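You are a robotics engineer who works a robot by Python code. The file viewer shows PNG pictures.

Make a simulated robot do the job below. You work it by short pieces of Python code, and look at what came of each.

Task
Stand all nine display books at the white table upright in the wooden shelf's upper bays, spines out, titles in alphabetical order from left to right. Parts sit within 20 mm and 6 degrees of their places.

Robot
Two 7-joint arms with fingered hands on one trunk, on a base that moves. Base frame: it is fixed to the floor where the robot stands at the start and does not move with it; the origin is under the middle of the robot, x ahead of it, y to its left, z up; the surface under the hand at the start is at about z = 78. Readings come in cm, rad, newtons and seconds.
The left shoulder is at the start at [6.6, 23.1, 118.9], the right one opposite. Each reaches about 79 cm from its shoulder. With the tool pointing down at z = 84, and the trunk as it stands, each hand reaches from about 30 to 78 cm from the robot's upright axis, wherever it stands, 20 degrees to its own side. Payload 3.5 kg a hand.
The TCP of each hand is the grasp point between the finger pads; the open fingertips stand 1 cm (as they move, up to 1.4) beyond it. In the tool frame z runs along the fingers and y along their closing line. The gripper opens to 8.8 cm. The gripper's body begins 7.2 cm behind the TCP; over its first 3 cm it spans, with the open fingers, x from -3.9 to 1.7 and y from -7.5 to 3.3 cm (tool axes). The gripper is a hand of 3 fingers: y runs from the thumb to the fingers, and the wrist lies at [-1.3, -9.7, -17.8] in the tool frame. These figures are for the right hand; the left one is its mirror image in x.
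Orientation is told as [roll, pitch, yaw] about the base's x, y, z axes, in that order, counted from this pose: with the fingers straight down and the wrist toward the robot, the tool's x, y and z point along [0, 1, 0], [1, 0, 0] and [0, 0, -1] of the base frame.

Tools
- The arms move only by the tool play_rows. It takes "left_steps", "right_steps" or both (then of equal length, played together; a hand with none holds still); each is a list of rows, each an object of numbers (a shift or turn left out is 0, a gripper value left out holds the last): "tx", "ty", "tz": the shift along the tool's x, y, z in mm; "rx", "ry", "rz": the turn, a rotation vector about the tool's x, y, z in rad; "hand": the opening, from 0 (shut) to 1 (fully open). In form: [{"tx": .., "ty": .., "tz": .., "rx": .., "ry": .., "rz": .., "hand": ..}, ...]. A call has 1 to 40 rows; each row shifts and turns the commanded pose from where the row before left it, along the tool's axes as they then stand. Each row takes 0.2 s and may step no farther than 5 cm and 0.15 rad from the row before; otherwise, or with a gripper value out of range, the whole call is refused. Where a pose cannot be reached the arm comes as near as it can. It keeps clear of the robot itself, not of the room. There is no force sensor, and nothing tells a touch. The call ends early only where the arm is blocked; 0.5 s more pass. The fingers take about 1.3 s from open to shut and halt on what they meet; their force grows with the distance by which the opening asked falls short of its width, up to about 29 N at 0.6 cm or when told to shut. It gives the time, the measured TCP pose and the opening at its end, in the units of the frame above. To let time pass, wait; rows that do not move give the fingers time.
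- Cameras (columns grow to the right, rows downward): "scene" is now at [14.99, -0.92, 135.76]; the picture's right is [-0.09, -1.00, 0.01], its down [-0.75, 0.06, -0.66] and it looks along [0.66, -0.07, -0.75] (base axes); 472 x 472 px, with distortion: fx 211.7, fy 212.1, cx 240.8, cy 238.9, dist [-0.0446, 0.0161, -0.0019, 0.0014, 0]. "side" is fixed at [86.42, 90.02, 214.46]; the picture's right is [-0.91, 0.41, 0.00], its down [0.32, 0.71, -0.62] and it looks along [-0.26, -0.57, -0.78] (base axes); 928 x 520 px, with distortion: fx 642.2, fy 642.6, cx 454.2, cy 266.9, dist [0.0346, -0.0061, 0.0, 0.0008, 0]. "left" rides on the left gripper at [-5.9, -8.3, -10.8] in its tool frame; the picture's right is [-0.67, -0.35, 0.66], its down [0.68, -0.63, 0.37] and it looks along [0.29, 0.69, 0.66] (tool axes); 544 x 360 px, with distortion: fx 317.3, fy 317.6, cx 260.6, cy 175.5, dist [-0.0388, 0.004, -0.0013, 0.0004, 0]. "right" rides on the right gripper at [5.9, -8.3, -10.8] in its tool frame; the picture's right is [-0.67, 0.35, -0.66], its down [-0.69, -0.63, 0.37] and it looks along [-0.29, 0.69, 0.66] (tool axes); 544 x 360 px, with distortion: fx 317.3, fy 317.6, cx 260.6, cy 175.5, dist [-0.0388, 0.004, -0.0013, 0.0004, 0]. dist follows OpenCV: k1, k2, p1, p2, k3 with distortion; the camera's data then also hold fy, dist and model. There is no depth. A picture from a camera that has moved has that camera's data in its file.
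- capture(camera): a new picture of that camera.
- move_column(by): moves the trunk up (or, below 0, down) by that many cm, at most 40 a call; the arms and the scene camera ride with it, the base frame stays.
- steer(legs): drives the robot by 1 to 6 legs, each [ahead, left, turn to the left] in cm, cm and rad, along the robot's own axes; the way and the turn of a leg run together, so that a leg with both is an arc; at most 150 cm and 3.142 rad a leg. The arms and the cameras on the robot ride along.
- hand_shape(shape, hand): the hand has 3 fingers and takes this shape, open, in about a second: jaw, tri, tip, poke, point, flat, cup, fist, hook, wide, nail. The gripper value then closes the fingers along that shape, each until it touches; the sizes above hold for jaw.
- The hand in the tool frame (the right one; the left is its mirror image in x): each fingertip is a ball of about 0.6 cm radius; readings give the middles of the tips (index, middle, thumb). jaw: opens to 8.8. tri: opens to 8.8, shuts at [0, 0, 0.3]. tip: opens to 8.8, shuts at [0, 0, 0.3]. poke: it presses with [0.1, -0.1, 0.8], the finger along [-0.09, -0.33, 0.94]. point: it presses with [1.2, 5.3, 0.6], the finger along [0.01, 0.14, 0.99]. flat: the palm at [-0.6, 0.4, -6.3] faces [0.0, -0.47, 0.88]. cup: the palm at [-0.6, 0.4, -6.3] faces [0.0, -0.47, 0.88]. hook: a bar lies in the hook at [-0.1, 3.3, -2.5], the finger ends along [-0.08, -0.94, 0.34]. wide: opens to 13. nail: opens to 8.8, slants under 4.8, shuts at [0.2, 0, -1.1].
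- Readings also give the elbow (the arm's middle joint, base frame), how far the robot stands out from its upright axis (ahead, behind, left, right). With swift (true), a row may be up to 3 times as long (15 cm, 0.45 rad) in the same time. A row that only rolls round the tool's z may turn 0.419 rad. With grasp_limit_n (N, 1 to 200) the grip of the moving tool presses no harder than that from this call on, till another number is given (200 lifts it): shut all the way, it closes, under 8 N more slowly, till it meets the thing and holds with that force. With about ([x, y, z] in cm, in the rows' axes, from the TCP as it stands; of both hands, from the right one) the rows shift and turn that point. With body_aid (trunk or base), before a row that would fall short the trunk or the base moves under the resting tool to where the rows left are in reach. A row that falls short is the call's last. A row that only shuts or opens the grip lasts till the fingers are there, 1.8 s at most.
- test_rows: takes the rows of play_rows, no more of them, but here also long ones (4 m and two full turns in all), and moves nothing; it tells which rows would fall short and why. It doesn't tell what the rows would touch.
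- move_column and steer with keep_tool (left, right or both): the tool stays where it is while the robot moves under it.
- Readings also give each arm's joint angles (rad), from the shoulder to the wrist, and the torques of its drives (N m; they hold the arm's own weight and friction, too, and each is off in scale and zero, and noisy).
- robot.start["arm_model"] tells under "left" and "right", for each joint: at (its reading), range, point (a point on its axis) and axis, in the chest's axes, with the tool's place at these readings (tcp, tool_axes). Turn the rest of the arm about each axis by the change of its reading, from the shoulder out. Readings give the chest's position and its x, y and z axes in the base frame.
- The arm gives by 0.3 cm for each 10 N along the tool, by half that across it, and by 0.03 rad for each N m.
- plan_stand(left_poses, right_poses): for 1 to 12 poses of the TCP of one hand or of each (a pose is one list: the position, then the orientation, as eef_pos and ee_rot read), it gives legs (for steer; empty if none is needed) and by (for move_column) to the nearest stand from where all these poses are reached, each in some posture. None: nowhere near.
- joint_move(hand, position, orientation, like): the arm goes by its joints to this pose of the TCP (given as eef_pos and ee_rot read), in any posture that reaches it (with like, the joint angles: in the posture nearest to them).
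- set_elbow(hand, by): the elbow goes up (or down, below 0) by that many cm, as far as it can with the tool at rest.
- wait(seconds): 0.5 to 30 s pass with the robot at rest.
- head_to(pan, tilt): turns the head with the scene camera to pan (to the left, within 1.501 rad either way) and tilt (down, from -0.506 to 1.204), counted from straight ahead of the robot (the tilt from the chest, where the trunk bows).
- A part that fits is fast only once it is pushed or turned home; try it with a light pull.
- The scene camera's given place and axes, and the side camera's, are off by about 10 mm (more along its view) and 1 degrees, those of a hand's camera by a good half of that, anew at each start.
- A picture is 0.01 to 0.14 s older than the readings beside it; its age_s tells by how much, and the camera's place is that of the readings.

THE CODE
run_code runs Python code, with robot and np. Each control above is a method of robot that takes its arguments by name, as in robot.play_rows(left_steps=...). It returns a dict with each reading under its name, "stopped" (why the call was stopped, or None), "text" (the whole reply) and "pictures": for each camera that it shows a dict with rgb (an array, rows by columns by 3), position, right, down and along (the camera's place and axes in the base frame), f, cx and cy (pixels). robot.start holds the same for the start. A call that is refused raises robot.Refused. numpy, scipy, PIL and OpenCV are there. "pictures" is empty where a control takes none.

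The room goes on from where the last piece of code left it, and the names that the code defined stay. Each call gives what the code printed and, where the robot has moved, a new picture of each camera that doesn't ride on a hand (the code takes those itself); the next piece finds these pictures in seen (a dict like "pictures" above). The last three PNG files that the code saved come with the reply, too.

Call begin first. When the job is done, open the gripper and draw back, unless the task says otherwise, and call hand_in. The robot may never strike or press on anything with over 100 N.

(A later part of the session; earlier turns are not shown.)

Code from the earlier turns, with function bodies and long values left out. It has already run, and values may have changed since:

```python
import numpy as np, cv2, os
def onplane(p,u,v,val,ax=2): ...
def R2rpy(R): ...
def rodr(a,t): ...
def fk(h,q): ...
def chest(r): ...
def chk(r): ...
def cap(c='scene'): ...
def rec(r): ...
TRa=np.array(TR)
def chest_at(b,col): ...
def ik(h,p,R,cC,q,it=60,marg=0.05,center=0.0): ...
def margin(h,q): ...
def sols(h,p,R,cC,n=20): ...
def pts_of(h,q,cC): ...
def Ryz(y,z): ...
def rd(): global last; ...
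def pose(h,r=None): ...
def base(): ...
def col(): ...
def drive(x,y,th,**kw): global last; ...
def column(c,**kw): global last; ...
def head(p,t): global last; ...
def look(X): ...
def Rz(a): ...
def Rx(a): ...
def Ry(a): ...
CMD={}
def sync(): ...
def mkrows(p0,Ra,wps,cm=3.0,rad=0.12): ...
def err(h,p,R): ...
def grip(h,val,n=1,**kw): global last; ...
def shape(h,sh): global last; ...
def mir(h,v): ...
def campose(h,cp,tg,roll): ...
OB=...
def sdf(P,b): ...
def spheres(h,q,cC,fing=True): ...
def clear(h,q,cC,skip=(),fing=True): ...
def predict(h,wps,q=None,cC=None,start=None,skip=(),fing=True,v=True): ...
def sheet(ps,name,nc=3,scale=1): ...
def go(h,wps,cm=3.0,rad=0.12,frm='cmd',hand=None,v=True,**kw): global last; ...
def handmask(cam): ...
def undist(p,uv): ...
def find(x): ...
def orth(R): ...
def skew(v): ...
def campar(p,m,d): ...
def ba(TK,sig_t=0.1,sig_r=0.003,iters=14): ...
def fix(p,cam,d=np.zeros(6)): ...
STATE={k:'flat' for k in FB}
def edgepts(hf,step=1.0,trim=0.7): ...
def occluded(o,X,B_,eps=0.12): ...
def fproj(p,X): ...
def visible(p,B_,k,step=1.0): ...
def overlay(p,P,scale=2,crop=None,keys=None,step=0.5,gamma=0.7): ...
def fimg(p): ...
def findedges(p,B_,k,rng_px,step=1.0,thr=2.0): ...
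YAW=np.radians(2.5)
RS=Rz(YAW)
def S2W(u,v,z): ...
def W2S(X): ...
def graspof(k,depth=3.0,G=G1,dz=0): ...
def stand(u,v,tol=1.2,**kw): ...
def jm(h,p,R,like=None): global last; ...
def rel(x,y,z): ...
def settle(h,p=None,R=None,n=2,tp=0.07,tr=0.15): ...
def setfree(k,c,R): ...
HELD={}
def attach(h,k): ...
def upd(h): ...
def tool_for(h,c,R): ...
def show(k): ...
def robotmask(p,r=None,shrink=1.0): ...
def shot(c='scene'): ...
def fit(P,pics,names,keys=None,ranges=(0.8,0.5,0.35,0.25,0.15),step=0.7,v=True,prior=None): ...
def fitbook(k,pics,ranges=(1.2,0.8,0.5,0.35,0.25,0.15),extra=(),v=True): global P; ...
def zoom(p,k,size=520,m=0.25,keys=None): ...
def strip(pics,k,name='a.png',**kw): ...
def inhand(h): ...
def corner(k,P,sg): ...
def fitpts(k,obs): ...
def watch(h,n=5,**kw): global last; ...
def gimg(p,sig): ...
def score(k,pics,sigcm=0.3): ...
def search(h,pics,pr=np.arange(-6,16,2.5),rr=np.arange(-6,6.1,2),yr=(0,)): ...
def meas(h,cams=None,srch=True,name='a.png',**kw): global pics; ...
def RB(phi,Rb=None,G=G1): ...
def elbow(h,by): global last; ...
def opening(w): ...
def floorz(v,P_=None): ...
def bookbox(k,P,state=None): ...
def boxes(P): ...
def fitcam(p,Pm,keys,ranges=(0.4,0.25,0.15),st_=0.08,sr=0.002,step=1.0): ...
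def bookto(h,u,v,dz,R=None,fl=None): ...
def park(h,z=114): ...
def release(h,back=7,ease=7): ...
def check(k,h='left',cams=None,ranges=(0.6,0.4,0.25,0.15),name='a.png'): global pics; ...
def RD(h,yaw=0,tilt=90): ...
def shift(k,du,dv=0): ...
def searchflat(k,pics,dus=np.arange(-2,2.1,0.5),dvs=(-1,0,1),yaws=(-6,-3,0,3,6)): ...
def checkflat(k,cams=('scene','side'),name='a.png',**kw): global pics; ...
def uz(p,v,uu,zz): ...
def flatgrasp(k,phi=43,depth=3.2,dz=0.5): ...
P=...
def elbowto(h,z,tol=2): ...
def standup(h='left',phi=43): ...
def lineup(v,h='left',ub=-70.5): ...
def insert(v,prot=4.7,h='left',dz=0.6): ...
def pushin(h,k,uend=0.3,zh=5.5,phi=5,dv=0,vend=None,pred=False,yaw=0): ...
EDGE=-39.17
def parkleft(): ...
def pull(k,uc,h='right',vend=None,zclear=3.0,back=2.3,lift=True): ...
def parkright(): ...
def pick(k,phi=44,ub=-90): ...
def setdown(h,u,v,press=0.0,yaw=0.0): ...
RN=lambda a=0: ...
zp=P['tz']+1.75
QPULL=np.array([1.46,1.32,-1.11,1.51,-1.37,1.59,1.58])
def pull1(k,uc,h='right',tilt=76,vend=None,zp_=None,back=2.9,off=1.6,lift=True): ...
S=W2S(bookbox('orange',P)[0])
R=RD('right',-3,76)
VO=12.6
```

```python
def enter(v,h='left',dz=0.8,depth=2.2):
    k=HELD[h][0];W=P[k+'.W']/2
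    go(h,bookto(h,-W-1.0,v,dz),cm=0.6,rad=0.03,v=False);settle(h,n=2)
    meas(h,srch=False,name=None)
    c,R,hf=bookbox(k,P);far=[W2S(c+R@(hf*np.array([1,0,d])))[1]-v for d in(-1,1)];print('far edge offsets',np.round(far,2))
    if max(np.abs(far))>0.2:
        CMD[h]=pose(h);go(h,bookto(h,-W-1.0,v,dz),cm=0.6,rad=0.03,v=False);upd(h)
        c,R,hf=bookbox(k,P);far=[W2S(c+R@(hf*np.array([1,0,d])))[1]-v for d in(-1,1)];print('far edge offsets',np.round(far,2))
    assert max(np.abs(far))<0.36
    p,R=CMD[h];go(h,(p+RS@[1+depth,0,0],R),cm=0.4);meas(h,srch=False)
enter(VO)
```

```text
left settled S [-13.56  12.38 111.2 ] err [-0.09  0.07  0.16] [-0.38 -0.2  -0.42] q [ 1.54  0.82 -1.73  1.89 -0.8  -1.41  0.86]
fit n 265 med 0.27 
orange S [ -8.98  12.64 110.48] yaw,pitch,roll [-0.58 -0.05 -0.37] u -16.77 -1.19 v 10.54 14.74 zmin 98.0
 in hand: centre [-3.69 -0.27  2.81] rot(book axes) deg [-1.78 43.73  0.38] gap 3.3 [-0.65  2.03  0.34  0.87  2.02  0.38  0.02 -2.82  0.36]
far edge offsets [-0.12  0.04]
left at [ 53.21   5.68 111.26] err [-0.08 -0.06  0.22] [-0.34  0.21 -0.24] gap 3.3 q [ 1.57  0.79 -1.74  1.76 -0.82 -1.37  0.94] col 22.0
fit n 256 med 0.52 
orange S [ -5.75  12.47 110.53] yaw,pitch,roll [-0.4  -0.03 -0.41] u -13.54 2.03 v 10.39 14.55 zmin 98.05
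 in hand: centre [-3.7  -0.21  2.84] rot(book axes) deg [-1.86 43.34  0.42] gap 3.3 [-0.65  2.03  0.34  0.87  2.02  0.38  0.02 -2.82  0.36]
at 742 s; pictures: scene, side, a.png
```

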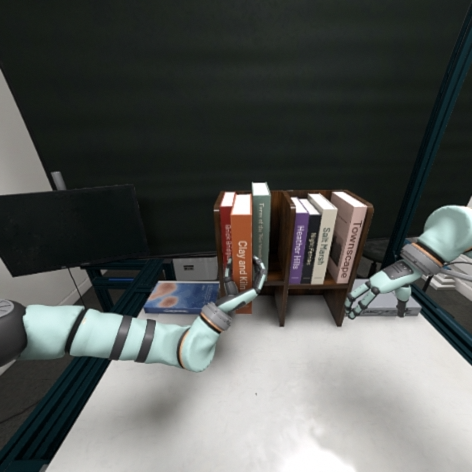

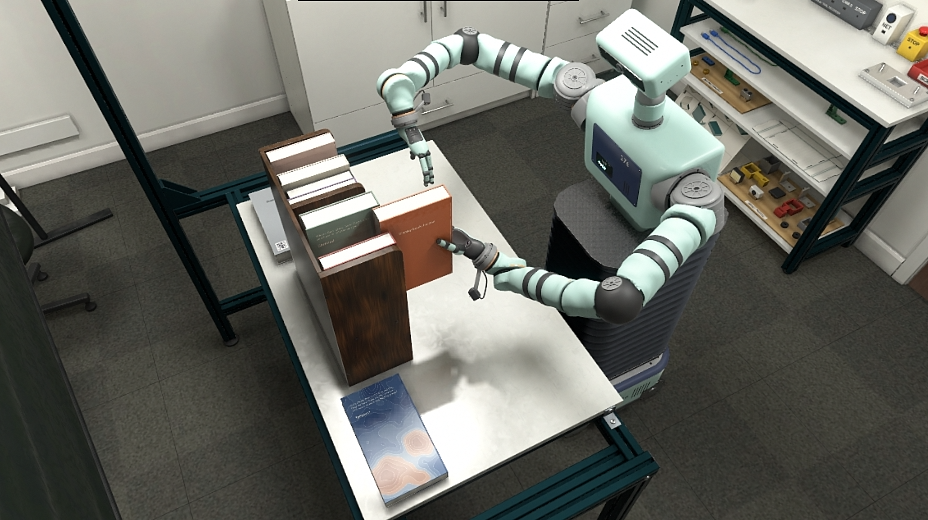

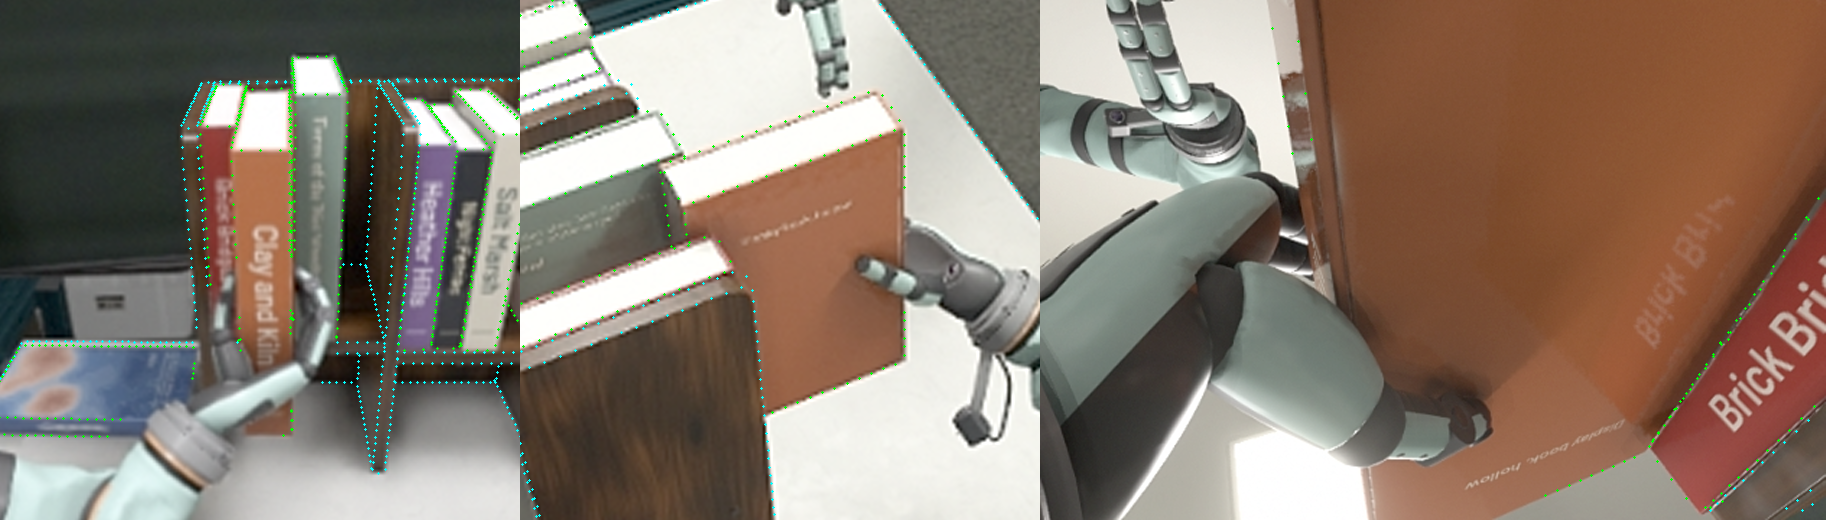

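```python
CMD['left']=pose('left')
u=P['orange.W']/2-4.7
print(u,VO,STATE.get('orange'))
go('left',bookto('left',u,VO+0.1,0.6),cm=0.8)
meas('left',srch=False)
import inspect
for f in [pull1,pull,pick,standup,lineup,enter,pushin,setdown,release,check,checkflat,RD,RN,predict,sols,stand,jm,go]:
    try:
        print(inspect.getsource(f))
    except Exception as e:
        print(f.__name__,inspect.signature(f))
```

```text
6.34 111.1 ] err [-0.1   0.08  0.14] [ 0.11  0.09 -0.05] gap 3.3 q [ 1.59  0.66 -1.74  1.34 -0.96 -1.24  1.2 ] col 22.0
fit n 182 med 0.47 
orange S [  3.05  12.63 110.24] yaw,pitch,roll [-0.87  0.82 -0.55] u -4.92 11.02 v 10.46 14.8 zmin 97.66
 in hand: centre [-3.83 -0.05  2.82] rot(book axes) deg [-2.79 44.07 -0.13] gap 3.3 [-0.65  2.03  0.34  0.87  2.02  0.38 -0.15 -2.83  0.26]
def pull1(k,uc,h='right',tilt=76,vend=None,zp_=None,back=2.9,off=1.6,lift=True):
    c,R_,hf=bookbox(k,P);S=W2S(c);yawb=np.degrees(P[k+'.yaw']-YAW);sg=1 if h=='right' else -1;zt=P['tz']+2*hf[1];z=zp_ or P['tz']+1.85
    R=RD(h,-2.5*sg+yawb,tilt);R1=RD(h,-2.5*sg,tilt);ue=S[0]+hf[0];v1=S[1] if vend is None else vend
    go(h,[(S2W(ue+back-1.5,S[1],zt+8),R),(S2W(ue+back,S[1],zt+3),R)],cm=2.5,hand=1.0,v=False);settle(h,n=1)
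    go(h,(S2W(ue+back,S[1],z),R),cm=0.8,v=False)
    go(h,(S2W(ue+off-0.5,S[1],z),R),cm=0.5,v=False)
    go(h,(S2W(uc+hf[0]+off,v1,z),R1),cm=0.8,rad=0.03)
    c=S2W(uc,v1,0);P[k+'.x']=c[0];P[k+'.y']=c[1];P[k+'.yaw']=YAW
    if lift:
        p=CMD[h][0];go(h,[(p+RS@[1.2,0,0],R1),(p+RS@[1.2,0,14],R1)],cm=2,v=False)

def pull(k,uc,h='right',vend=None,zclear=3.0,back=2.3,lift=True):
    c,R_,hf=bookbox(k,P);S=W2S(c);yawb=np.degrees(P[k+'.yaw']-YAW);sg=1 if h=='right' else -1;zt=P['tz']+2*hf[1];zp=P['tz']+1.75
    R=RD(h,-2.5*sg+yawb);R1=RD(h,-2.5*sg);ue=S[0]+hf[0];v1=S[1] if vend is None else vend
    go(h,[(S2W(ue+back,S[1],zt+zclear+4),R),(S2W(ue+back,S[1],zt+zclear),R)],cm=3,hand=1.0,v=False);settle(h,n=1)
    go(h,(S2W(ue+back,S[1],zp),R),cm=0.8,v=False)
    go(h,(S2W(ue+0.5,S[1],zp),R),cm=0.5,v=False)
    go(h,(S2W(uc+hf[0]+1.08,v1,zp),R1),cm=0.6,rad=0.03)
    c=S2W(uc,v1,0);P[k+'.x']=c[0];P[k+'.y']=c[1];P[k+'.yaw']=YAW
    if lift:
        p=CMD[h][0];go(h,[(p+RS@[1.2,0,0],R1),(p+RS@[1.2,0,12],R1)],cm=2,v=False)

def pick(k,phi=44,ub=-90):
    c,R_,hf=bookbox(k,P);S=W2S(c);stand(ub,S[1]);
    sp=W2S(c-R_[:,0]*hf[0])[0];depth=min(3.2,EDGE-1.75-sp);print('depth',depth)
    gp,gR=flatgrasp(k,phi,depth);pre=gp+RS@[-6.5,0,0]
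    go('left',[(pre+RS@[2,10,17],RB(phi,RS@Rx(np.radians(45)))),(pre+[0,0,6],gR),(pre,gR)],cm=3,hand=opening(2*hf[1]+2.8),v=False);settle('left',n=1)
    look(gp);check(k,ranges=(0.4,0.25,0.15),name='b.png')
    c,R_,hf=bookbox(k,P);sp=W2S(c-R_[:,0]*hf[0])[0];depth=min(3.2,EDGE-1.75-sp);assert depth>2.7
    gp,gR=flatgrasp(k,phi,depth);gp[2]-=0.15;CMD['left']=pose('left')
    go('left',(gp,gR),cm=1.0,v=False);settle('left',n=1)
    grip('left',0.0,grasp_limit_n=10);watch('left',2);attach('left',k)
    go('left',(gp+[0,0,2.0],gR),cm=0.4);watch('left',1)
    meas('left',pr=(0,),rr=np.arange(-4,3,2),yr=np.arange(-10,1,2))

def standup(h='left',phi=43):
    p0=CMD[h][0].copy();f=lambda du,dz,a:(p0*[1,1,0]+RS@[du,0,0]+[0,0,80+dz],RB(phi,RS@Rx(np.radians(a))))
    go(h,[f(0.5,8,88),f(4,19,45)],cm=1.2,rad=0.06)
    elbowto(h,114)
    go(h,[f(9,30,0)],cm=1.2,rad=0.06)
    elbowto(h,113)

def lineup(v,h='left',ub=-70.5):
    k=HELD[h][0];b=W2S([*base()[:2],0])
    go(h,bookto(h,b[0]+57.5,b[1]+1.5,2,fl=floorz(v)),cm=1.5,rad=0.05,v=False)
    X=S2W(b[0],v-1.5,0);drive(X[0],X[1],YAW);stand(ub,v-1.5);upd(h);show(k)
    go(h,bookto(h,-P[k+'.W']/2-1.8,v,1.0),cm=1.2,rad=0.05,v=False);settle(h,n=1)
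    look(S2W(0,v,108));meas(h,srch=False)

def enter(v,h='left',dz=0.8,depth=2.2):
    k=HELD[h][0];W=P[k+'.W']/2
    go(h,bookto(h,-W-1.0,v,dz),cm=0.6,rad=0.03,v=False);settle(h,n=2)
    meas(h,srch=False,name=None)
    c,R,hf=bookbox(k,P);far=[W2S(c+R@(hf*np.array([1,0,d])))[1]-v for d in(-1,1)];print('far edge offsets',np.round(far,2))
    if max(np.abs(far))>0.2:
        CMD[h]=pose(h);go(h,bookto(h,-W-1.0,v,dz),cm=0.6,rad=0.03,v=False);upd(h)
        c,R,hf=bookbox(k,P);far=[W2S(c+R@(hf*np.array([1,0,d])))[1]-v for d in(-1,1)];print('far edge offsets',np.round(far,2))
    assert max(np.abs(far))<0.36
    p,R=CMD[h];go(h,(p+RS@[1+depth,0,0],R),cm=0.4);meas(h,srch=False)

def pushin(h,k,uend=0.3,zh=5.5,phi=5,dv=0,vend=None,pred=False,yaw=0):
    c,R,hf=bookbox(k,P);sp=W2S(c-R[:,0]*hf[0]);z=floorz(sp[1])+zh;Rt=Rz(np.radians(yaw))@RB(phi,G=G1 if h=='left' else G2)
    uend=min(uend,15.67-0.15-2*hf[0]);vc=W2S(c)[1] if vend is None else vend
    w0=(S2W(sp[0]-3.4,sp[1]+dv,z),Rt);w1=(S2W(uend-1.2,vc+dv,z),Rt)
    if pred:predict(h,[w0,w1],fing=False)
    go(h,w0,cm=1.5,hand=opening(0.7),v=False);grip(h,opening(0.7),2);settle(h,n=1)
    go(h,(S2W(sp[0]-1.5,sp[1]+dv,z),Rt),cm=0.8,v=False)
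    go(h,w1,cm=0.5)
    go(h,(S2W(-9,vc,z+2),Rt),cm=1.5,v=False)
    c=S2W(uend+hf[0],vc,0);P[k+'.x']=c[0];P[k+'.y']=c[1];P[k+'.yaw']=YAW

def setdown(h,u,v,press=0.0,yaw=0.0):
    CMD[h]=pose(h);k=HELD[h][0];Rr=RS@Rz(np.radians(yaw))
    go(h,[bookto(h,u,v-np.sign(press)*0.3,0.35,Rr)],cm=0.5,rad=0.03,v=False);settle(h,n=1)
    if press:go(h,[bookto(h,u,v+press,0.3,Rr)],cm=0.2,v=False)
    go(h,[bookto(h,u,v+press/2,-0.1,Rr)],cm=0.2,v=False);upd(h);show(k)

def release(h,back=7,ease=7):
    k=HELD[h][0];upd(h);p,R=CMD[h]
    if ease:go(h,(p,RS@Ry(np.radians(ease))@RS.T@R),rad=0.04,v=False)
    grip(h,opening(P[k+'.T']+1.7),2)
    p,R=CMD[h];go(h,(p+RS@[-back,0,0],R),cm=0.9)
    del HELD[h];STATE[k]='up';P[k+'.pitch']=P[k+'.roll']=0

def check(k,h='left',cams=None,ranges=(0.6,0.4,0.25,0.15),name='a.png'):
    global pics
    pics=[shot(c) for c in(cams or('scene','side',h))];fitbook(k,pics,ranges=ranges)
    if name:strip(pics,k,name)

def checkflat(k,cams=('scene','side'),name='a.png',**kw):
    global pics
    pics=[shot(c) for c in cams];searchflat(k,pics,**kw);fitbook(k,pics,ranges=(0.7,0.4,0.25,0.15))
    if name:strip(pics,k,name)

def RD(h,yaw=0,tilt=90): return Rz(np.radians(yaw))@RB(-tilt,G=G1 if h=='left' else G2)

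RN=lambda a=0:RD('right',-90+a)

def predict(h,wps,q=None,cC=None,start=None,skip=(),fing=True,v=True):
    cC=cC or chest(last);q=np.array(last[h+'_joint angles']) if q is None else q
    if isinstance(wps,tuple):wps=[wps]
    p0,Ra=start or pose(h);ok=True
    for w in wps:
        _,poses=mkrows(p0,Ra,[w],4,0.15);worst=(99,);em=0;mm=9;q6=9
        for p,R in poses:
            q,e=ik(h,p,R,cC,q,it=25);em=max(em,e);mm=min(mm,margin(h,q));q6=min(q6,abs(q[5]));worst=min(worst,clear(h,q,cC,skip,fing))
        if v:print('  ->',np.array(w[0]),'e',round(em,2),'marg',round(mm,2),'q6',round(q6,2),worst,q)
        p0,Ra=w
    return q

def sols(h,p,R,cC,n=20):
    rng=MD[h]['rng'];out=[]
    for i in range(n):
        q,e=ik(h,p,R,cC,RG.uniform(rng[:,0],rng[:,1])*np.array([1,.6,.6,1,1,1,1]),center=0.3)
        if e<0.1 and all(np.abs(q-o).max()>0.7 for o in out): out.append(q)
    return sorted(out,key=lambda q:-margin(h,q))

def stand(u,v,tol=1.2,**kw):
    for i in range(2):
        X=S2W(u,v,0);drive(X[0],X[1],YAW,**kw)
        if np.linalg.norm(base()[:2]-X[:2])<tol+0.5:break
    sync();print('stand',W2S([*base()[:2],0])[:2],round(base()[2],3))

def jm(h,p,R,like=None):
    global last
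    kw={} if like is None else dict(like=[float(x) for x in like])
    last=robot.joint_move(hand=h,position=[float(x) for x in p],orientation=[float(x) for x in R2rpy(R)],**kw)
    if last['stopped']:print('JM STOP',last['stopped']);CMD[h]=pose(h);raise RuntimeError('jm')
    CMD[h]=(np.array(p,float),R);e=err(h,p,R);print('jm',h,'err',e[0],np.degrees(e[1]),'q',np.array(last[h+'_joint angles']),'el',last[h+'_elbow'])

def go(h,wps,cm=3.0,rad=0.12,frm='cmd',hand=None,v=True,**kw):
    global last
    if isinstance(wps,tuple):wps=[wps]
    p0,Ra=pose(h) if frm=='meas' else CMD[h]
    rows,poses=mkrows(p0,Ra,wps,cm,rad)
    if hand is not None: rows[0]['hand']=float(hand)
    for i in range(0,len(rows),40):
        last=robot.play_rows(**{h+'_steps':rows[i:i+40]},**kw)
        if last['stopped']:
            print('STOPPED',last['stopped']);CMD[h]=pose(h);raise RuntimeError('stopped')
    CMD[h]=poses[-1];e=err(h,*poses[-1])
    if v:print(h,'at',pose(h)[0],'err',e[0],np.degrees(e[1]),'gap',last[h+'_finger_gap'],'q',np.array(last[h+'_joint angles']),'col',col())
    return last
at 744 s; pictures: scene, side, a.png
```

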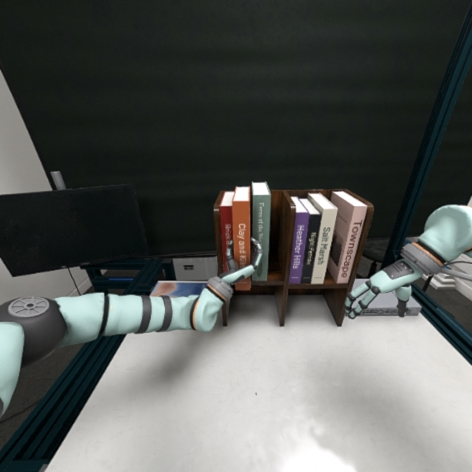

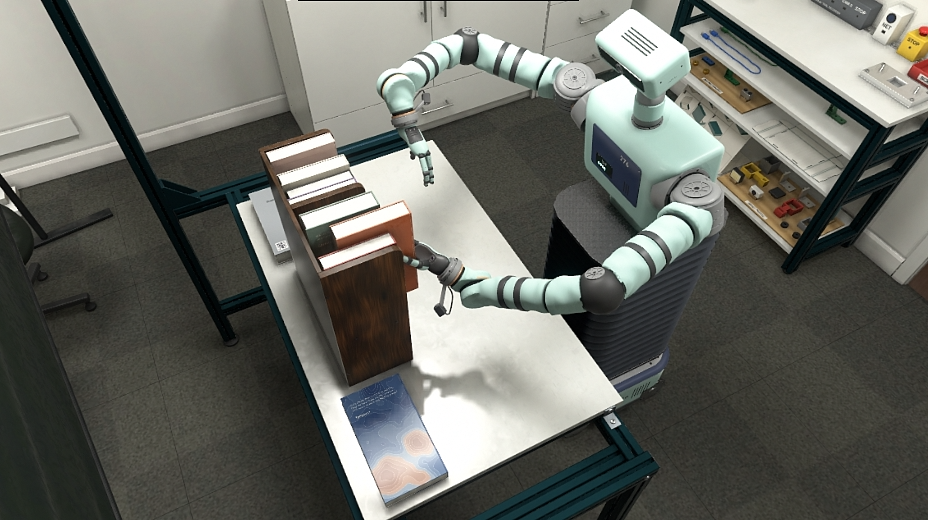

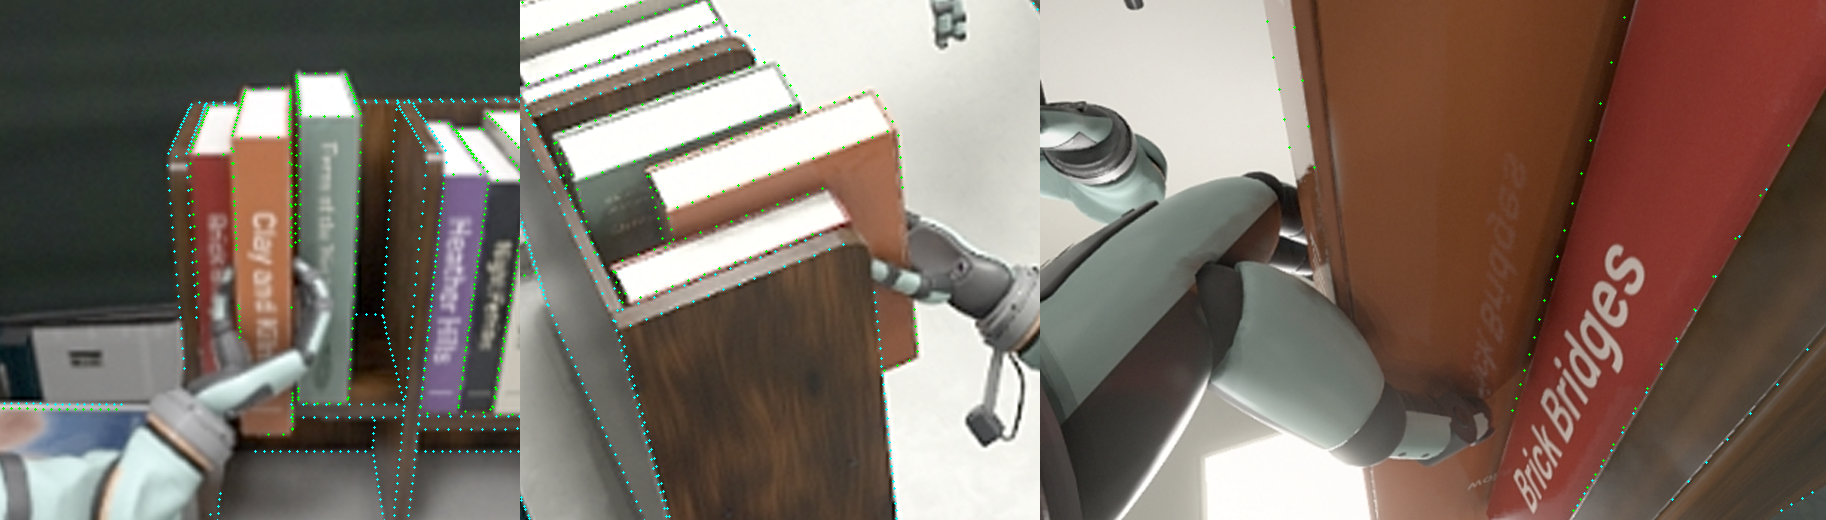

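```python
setdown('left',u,12.7,0,0.8)
release('left')
check('orange',name='b.png')
pushin('left','orange',uend=0.35,dv=-0.2)
check('orange')
check('green',name='c.png')
```

```text
left settled S [ -1.47  12.32 110.87] err [ 0.16 -0.13  0.11] [-0.18 -0.1   0.07] q [ 1.6   0.64 -1.76  1.33 -0.92 -1.27  1.16]
orange S [  3.04  12.47 109.65] yaw,pitch,roll [ 0.87 -0.09 -0.18] u -4.77 10.85 v 10.37 14.56 zmin 97.17
left gap 5.8 [-0.49  3.35  0.38  0.94  3.38  0.3   0.09 -3.53  0.31] None
left at [ 54.83   5.84 110.43] err [-0.1  -0.12  0.12] [ 0.41 -0.19 -0.08] gap 5.8 q [ 1.59  0.8  -1.73  1.76 -0.73 -1.28  0.9 ] col 22.0
fit n 253 med 0.51 
orange S [  3.08  12.6  109.63] yaw,pitch,roll [0.35 0.   0.  ] u -4.7 10.85 v 10.62 14.59 zmin 97.16
left gap 0.72 [-0.51  0.98  0.31  0.97  0.86  0.3  -0.02 -0.94  0.3 ] None
left settled S [ -8.04  12.35 102.63] err [ 0.05 -0.01 -0.03] [-0.12  0.06  0.18] q [ 1.6   0.83 -1.72  1.86 -0.34 -1.04  0.91]
left at [ 62.36   6.37 102.57] err [ 0.01  0.14 -0.09] [-0.06  0.    0.12] gap 0.52 q [ 1.62  0.74 -1.73  1.55 -0.52 -0.83  1.06] col 22.0
fit n 280 med 0.74 
orange S [  7.83  12.52 109.63] yaw,pitch,roll [-1.2  0.   0. ] u 0.03 15.63 v 10.42 14.62 zmin 97.16
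fit n 281 med 0.68 
green S [  7.9    7.72 110.07] yaw,pitch,roll [-1.23  0.    0.  ] u 0.28 15.51 v 5.34 10.1 zmin 97.16
at 760 s; pictures: scene, side, b.png, a.png, c.png
```

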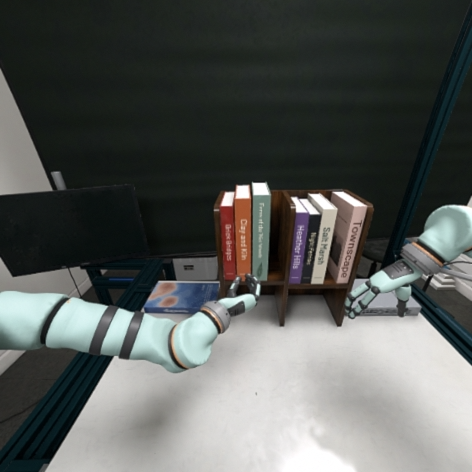

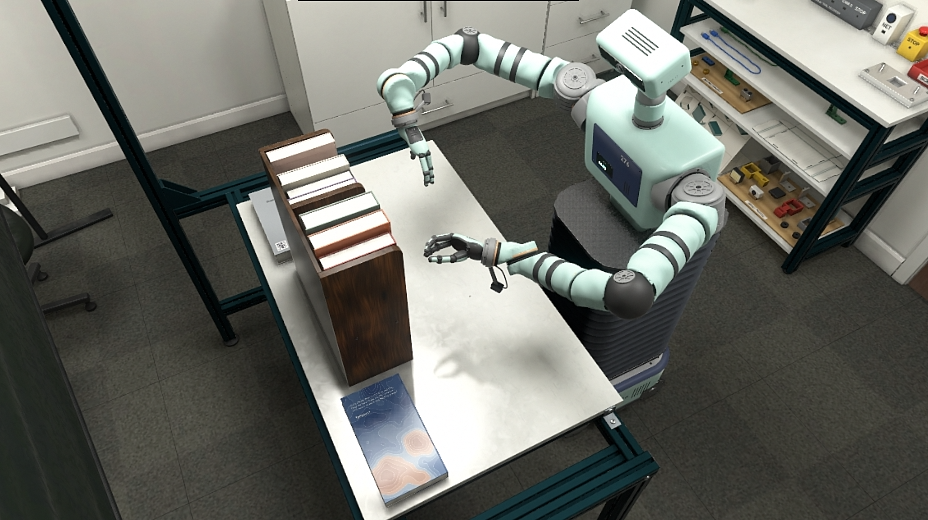

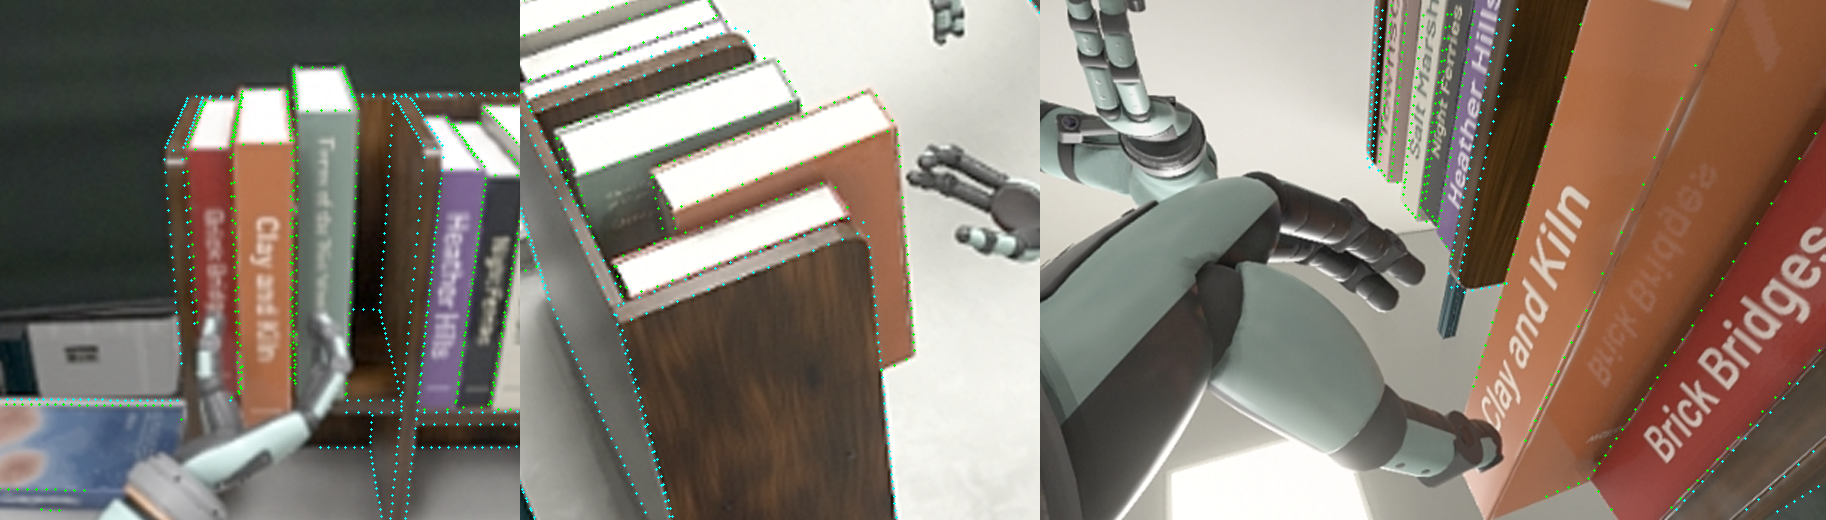

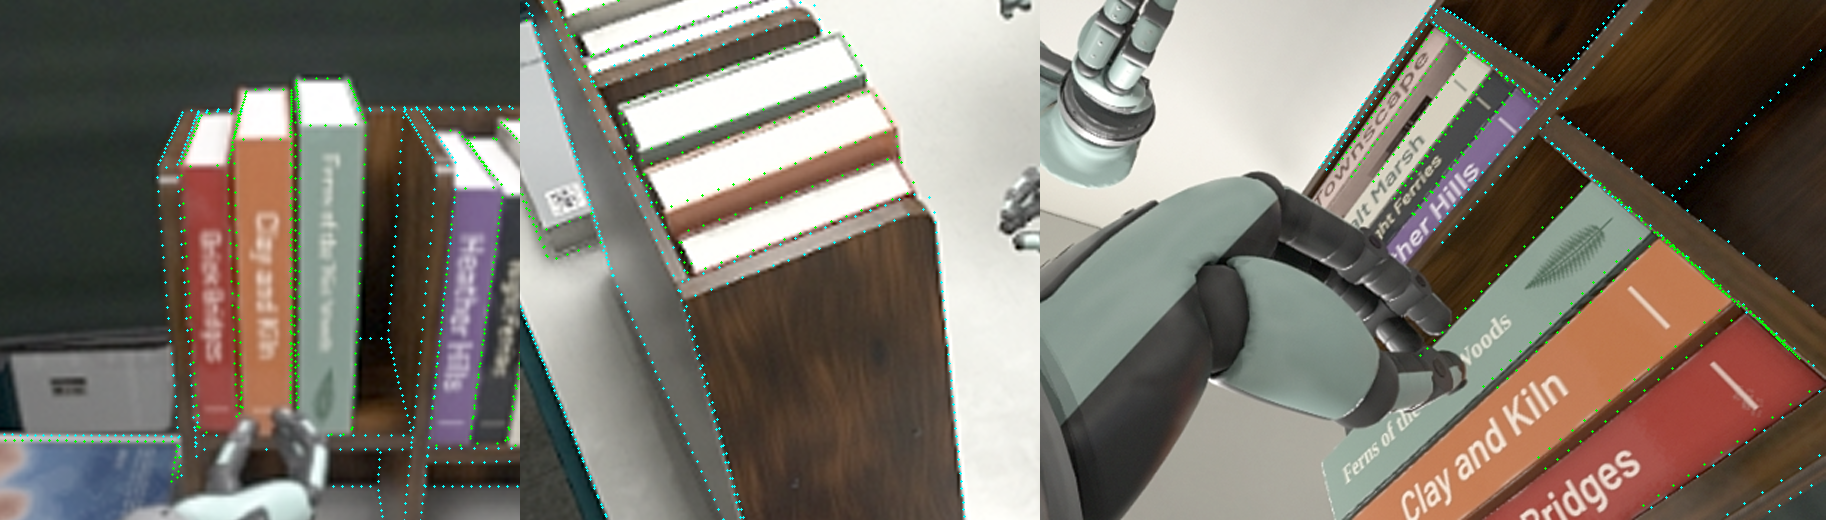

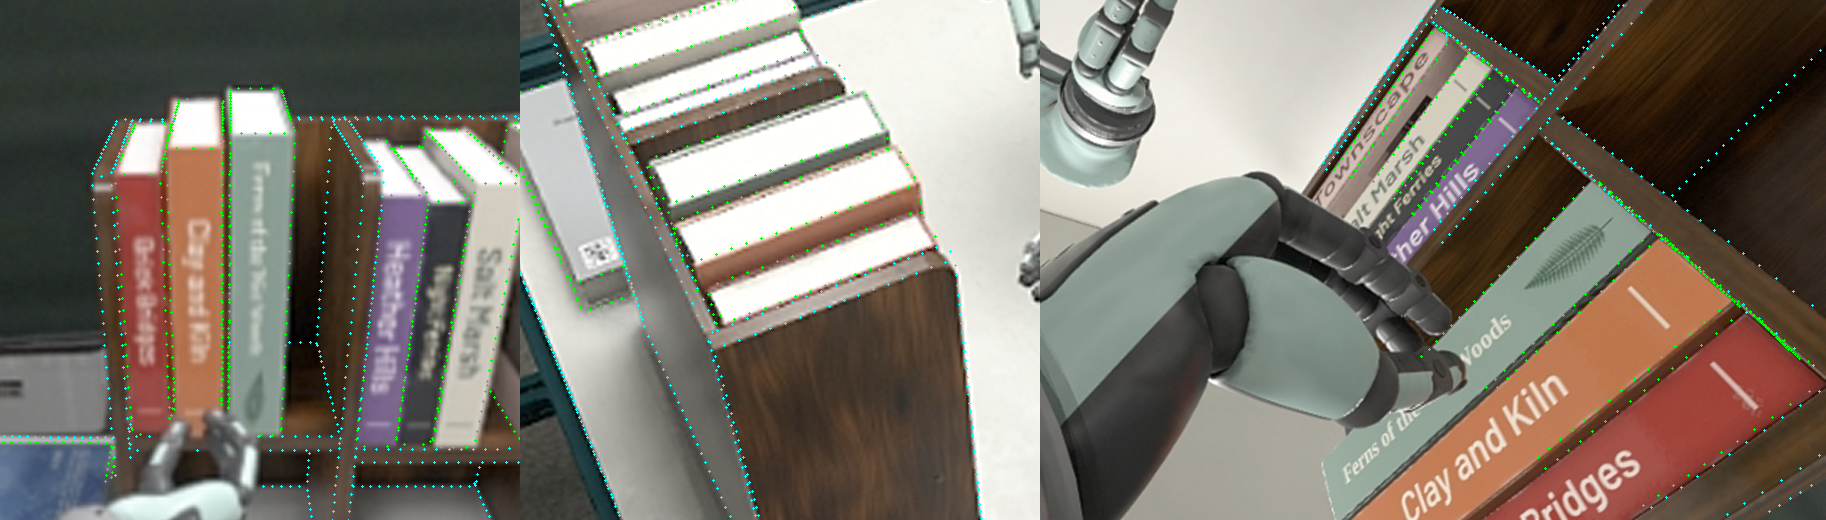

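```python
go('left',(S2W(-16,12.5,108),RB(12)),cm=2.5,v=False)
parkleft()
pc=shot('side')
from PIL import Image
im=Image.fromarray(pc['rgb'][130:520,500:800]).resize((1200,1560),Image.LANCZOS)
a=np.array(im).astype(float);a=(255*(a/255)**0.55).astype(np.uint8);Image.fromarray(a).save('a.png')
print(OB.keys());print(TRa)
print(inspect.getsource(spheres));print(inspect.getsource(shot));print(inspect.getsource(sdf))
for k,b in OB.items():print(k,b)
print({k:v for k,v in robot.start.items() if 'stands' in k})
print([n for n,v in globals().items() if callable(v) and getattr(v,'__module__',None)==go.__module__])
```

```text
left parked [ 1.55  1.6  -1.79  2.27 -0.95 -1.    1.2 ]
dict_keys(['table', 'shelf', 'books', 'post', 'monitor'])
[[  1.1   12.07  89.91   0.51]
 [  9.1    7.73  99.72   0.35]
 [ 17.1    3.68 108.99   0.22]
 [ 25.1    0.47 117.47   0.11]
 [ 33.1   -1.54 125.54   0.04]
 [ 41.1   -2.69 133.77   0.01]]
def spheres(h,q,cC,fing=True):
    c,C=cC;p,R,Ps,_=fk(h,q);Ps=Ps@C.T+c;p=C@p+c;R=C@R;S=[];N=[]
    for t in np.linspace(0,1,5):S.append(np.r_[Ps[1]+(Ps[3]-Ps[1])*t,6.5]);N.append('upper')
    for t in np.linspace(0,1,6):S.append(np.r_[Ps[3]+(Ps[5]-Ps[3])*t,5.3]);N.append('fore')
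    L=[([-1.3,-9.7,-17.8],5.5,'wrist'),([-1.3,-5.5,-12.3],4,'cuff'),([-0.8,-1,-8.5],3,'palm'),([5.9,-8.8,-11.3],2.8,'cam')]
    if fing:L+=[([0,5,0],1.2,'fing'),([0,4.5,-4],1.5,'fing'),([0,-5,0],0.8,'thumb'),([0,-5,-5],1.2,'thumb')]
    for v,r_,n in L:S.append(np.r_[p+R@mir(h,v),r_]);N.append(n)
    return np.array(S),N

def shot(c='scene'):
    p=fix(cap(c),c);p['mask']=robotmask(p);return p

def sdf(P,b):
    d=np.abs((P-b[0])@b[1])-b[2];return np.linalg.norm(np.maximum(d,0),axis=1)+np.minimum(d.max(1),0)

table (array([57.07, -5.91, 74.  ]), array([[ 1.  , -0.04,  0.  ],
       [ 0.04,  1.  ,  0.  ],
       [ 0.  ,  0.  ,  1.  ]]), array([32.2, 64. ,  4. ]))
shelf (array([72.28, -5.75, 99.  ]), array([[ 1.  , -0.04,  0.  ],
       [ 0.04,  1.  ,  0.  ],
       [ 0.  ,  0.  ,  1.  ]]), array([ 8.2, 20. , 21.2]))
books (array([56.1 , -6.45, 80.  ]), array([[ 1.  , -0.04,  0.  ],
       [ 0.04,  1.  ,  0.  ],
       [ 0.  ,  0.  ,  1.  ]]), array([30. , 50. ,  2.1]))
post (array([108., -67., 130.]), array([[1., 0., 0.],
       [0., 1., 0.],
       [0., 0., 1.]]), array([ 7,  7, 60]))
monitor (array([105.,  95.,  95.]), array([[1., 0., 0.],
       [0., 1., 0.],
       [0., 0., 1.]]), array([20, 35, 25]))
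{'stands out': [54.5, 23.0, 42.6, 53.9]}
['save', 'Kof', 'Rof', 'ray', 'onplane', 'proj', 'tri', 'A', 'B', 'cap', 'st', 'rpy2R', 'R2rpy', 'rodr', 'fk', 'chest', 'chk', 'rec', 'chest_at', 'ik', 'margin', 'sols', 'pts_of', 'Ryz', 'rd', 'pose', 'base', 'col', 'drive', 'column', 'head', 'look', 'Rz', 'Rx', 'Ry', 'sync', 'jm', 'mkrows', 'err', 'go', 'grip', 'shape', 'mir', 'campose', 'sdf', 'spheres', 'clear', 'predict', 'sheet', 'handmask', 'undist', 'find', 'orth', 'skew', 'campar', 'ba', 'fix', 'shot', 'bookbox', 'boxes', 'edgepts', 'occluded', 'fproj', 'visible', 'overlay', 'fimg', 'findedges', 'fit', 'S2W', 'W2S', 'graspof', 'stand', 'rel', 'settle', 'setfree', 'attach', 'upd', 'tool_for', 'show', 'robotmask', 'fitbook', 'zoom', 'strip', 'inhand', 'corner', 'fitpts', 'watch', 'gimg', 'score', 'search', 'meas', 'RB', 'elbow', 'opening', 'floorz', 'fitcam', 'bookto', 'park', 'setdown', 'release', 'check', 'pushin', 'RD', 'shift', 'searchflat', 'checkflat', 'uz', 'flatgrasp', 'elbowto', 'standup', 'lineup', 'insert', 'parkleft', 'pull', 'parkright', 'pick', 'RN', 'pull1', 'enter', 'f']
at 764 s; pictures: scene, side, a.png
```

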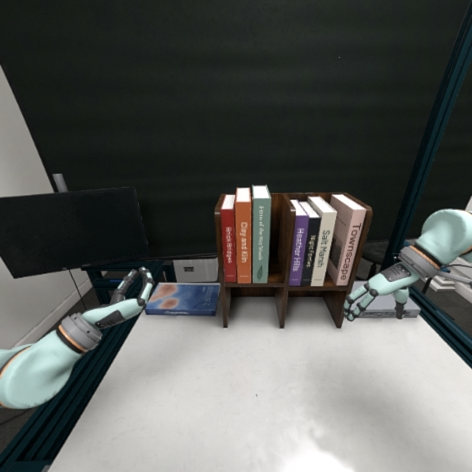

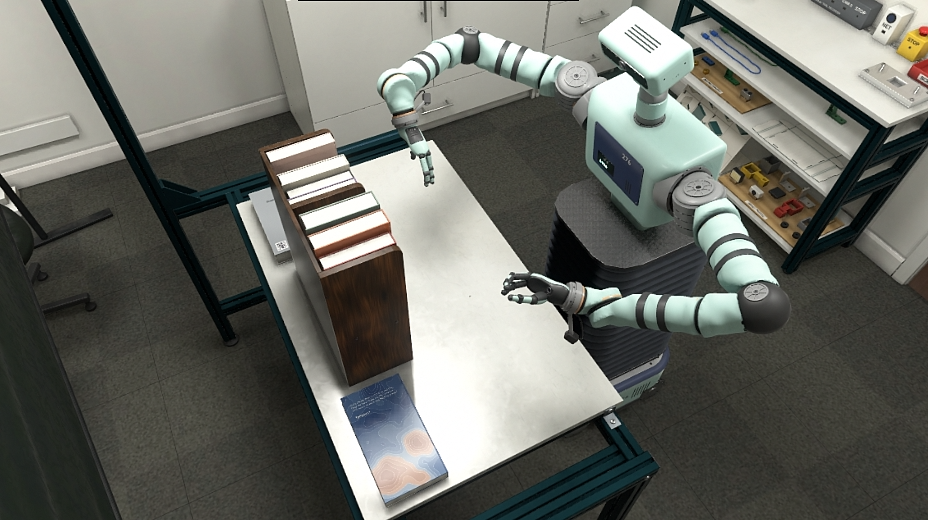

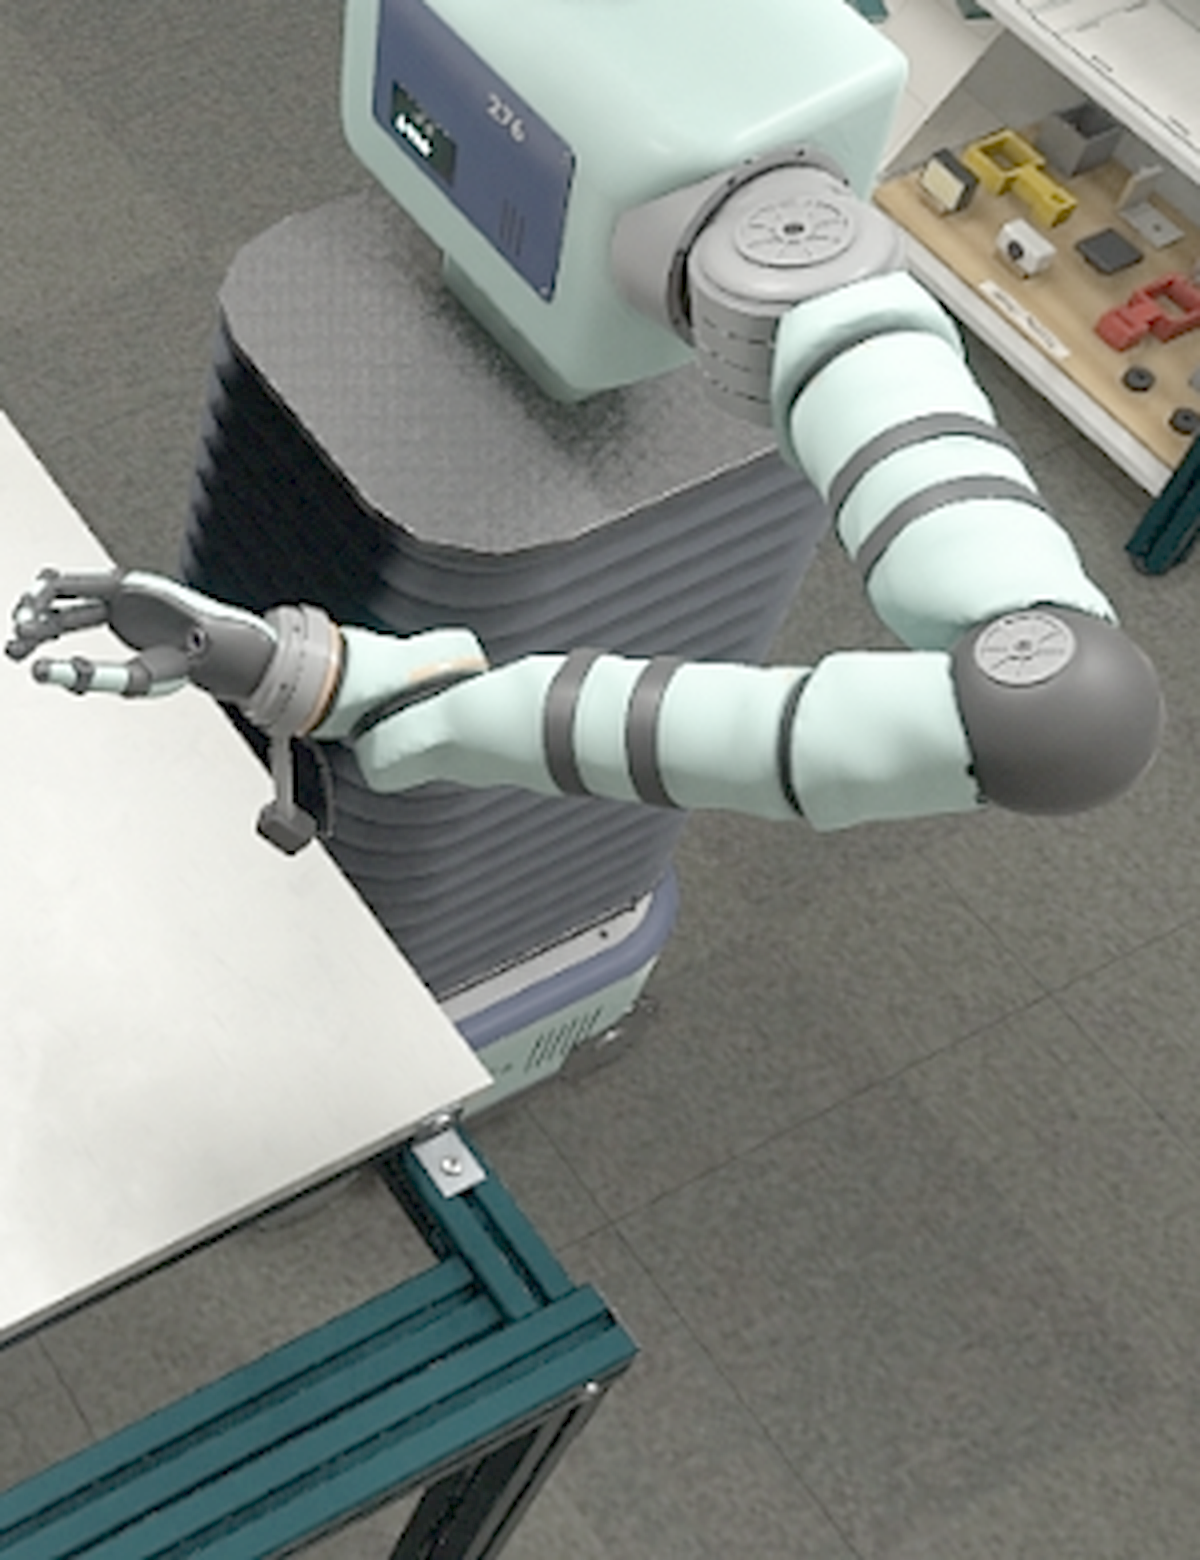

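```python
pts=[(360,192),(285,215),(235,255),(220,295),(235,345),(365,510),(425,545),(500,553),(560,540),(775,450)]
b=base()
for z in (80,85,90,95):
    out=[]
    for x,y in pts:
        X=onplane(pc,(500+x/4-0.375,130+y/4-0.375),z) if len(inspect.signature(onplane).parameters)==3 else onplane(pc,500+x/4-0.375,130+y/4-0.375,z)
        out.append((Rz(-b[2])@(X-[b[0],b[1],0]))[:2])
    print(z,np.round(out,1).tolist())
```

```text
80 [[-3.2, -22.8], [3.1, -23.2], [8.7, -21.4], [11.8, -18.4], [13.5, -13.8], [13.9, 3.0], [12.0, 7.3], [8.0, 10.1], [3.8, 11.0], [-14.1, 11.2]]
85 [[0.5, -18.8], [6.6, -19.2], [11.9, -17.4], [14.9, -14.6], [16.6, -10.1], [16.9, 6.0], [15.2, 10.2], [11.3, 12.9], [7.2, 13.7], [-10.0, 13.9]]
90 [[4.2, -14.8], [10.0, -15.2], [15.2, -13.5], [18.1, -10.8], [19.6, -6.5], [20.0, 9.1], [18.3, 13.0], [14.6, 15.6], [10.7, 16.5], [-5.9, 16.6]]
95 [[7.9, -10.8], [13.5, -11.2], [18.4, -9.6], [21.2, -6.9], [22.7, -2.8], [23.1, 12.1], [21.4, 15.9], [17.8, 18.4], [14.1, 19.2], [-1.8, 19.4]]
at 764 s; pictures: none, as the robot has not moved
```

```python
def reachS(h,b,c,R,v,z,q0):
    cC=chest_at(b,c);q=np.array(q0,float);best=None
    for u in np.arange(-20,45,1.0):
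        q,e=ik(h,S2W(u,v,z),R,cC,q,it=30,marg=0.08,center=0.2 if u<0 else 0)
        if e>0.15 or q[3]<0.3:
            if best is not None: break
            continue
        best=(u,q.copy())
    return best
for th in (0,20,35,50):
    for c in (22,14,8,3):
        row=[]
        for tilt in (90,76,66):
            sh=Rz(np.radians(th))@np.array([np.interp(c,TRa[:,0],TRa[:,1])+5,-23.1,0])
            vb=-36.2-8-sh[1]
            X=S2W(-66,vb,0);b=np.array([X[0],X[1],YAW+np.radians(th)])
            r=reachS('right',b,c,RD('right',-2.5,tilt),-36.2,80.5,QPULL)
            row.append(None if r is None else float(r[0]))
        print(th,c,round(vb,1),row,None if r is None else r[1])
```

```text
0 22 -21.1 [-3.0, 1.0, 4.0] [ 1.35  0.44 -1.17  0.38 -1.27  1.03  1.02]
0 14 -21.1 [2.0, 7.0, 9.0] [ 1.57  0.61 -1.16  0.58 -1.39  1.12  1.21]
0 8 -21.1 [6.0, 10.0, 13.0] [ 1.78  0.66 -1.11  0.54 -1.49  1.27  1.23]
0 3 -21.1 [8.0, 13.0, 16.0] [ 2.    0.67 -1.09  0.44 -1.57  1.42  1.19]
20 22 -24.8 [4.0, 8.0, 11.0] [ 1.13  0.78 -0.84  0.52 -1.48  1.03  1.13]
20 14 -26.0 [10.0, 14.0, 17.0] [ 1.4   0.82 -0.72  0.41 -1.71  1.25  1.11]
20 8 -27.1 [13.0, 17.0, 20.0] [ 1.57  0.94 -0.67  0.55 -1.84  1.38  1.22]
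20 3 -28.0 [15.0, 20.0, 23.0] [ 1.85  0.95 -0.7   0.39 -1.93  1.52  1.14]
35 22 -29.1 [9.0, 13.0, 16.0] [ 0.97  0.91 -0.44  0.41 -1.7   1.12  1.05]
35 14 -31.2 [14.0, 18.0, 21.0] [ 1.21  1.02 -0.4   0.43 -1.87  1.29  1.11]
35 8 -32.9 [12.0, 21.0, 24.0] [ 1.43  1.13 -0.47  0.47 -1.91  1.41  1.17]
35 3 -34.5 [15.0, 20.0, 26.0] [ 1.68  1.23 -0.65  0.46 -1.86  1.5   1.19]
50 22 -34.5 [12.0, 16.0, 19.0] [ 0.97  1.25 -1.49  0.49 -0.37  0.88  0.92]
50 14 -37.2 [16.0, 13.0, 15.0] [-1.01  2.4   0.07  1.16  0.75  0.73  0.52]
50 8 -39.6 [19.0, 23.0, 26.0] [ 1.16  1.33 -0.2   0.45 -1.94  1.43  1.16]
50 3 -41.6 [18.0, 24.0, 27.0] [ 1.33  1.48 -0.37  0.55 -1.83  1.49  1.24]
at 764 s; pictures: none, as the robot has not moved
```

```python
stand(-82,-20)
head(-0.3,0.95)
p1=shot('scene');p2=shot('side')
def bright(p,s=2,g=0.5):
    a=np.array(Image.fromarray(p['rgb']).resize((p['rgb'].shape[1]*s,p['rgb'].shape[0]*s),Image.LANCZOS)).astype(float);return (255*(a/255)**g).astype(np.uint8)
Image.fromarray(bright(p1)).save('a.png')
Image.fromarray(bright(p2,2,0.6)).save('b.png')
```

```text
stand [-81.89 -19.35] 0.031
at 768 s; pictures: scene, side, a.png, b.png
```

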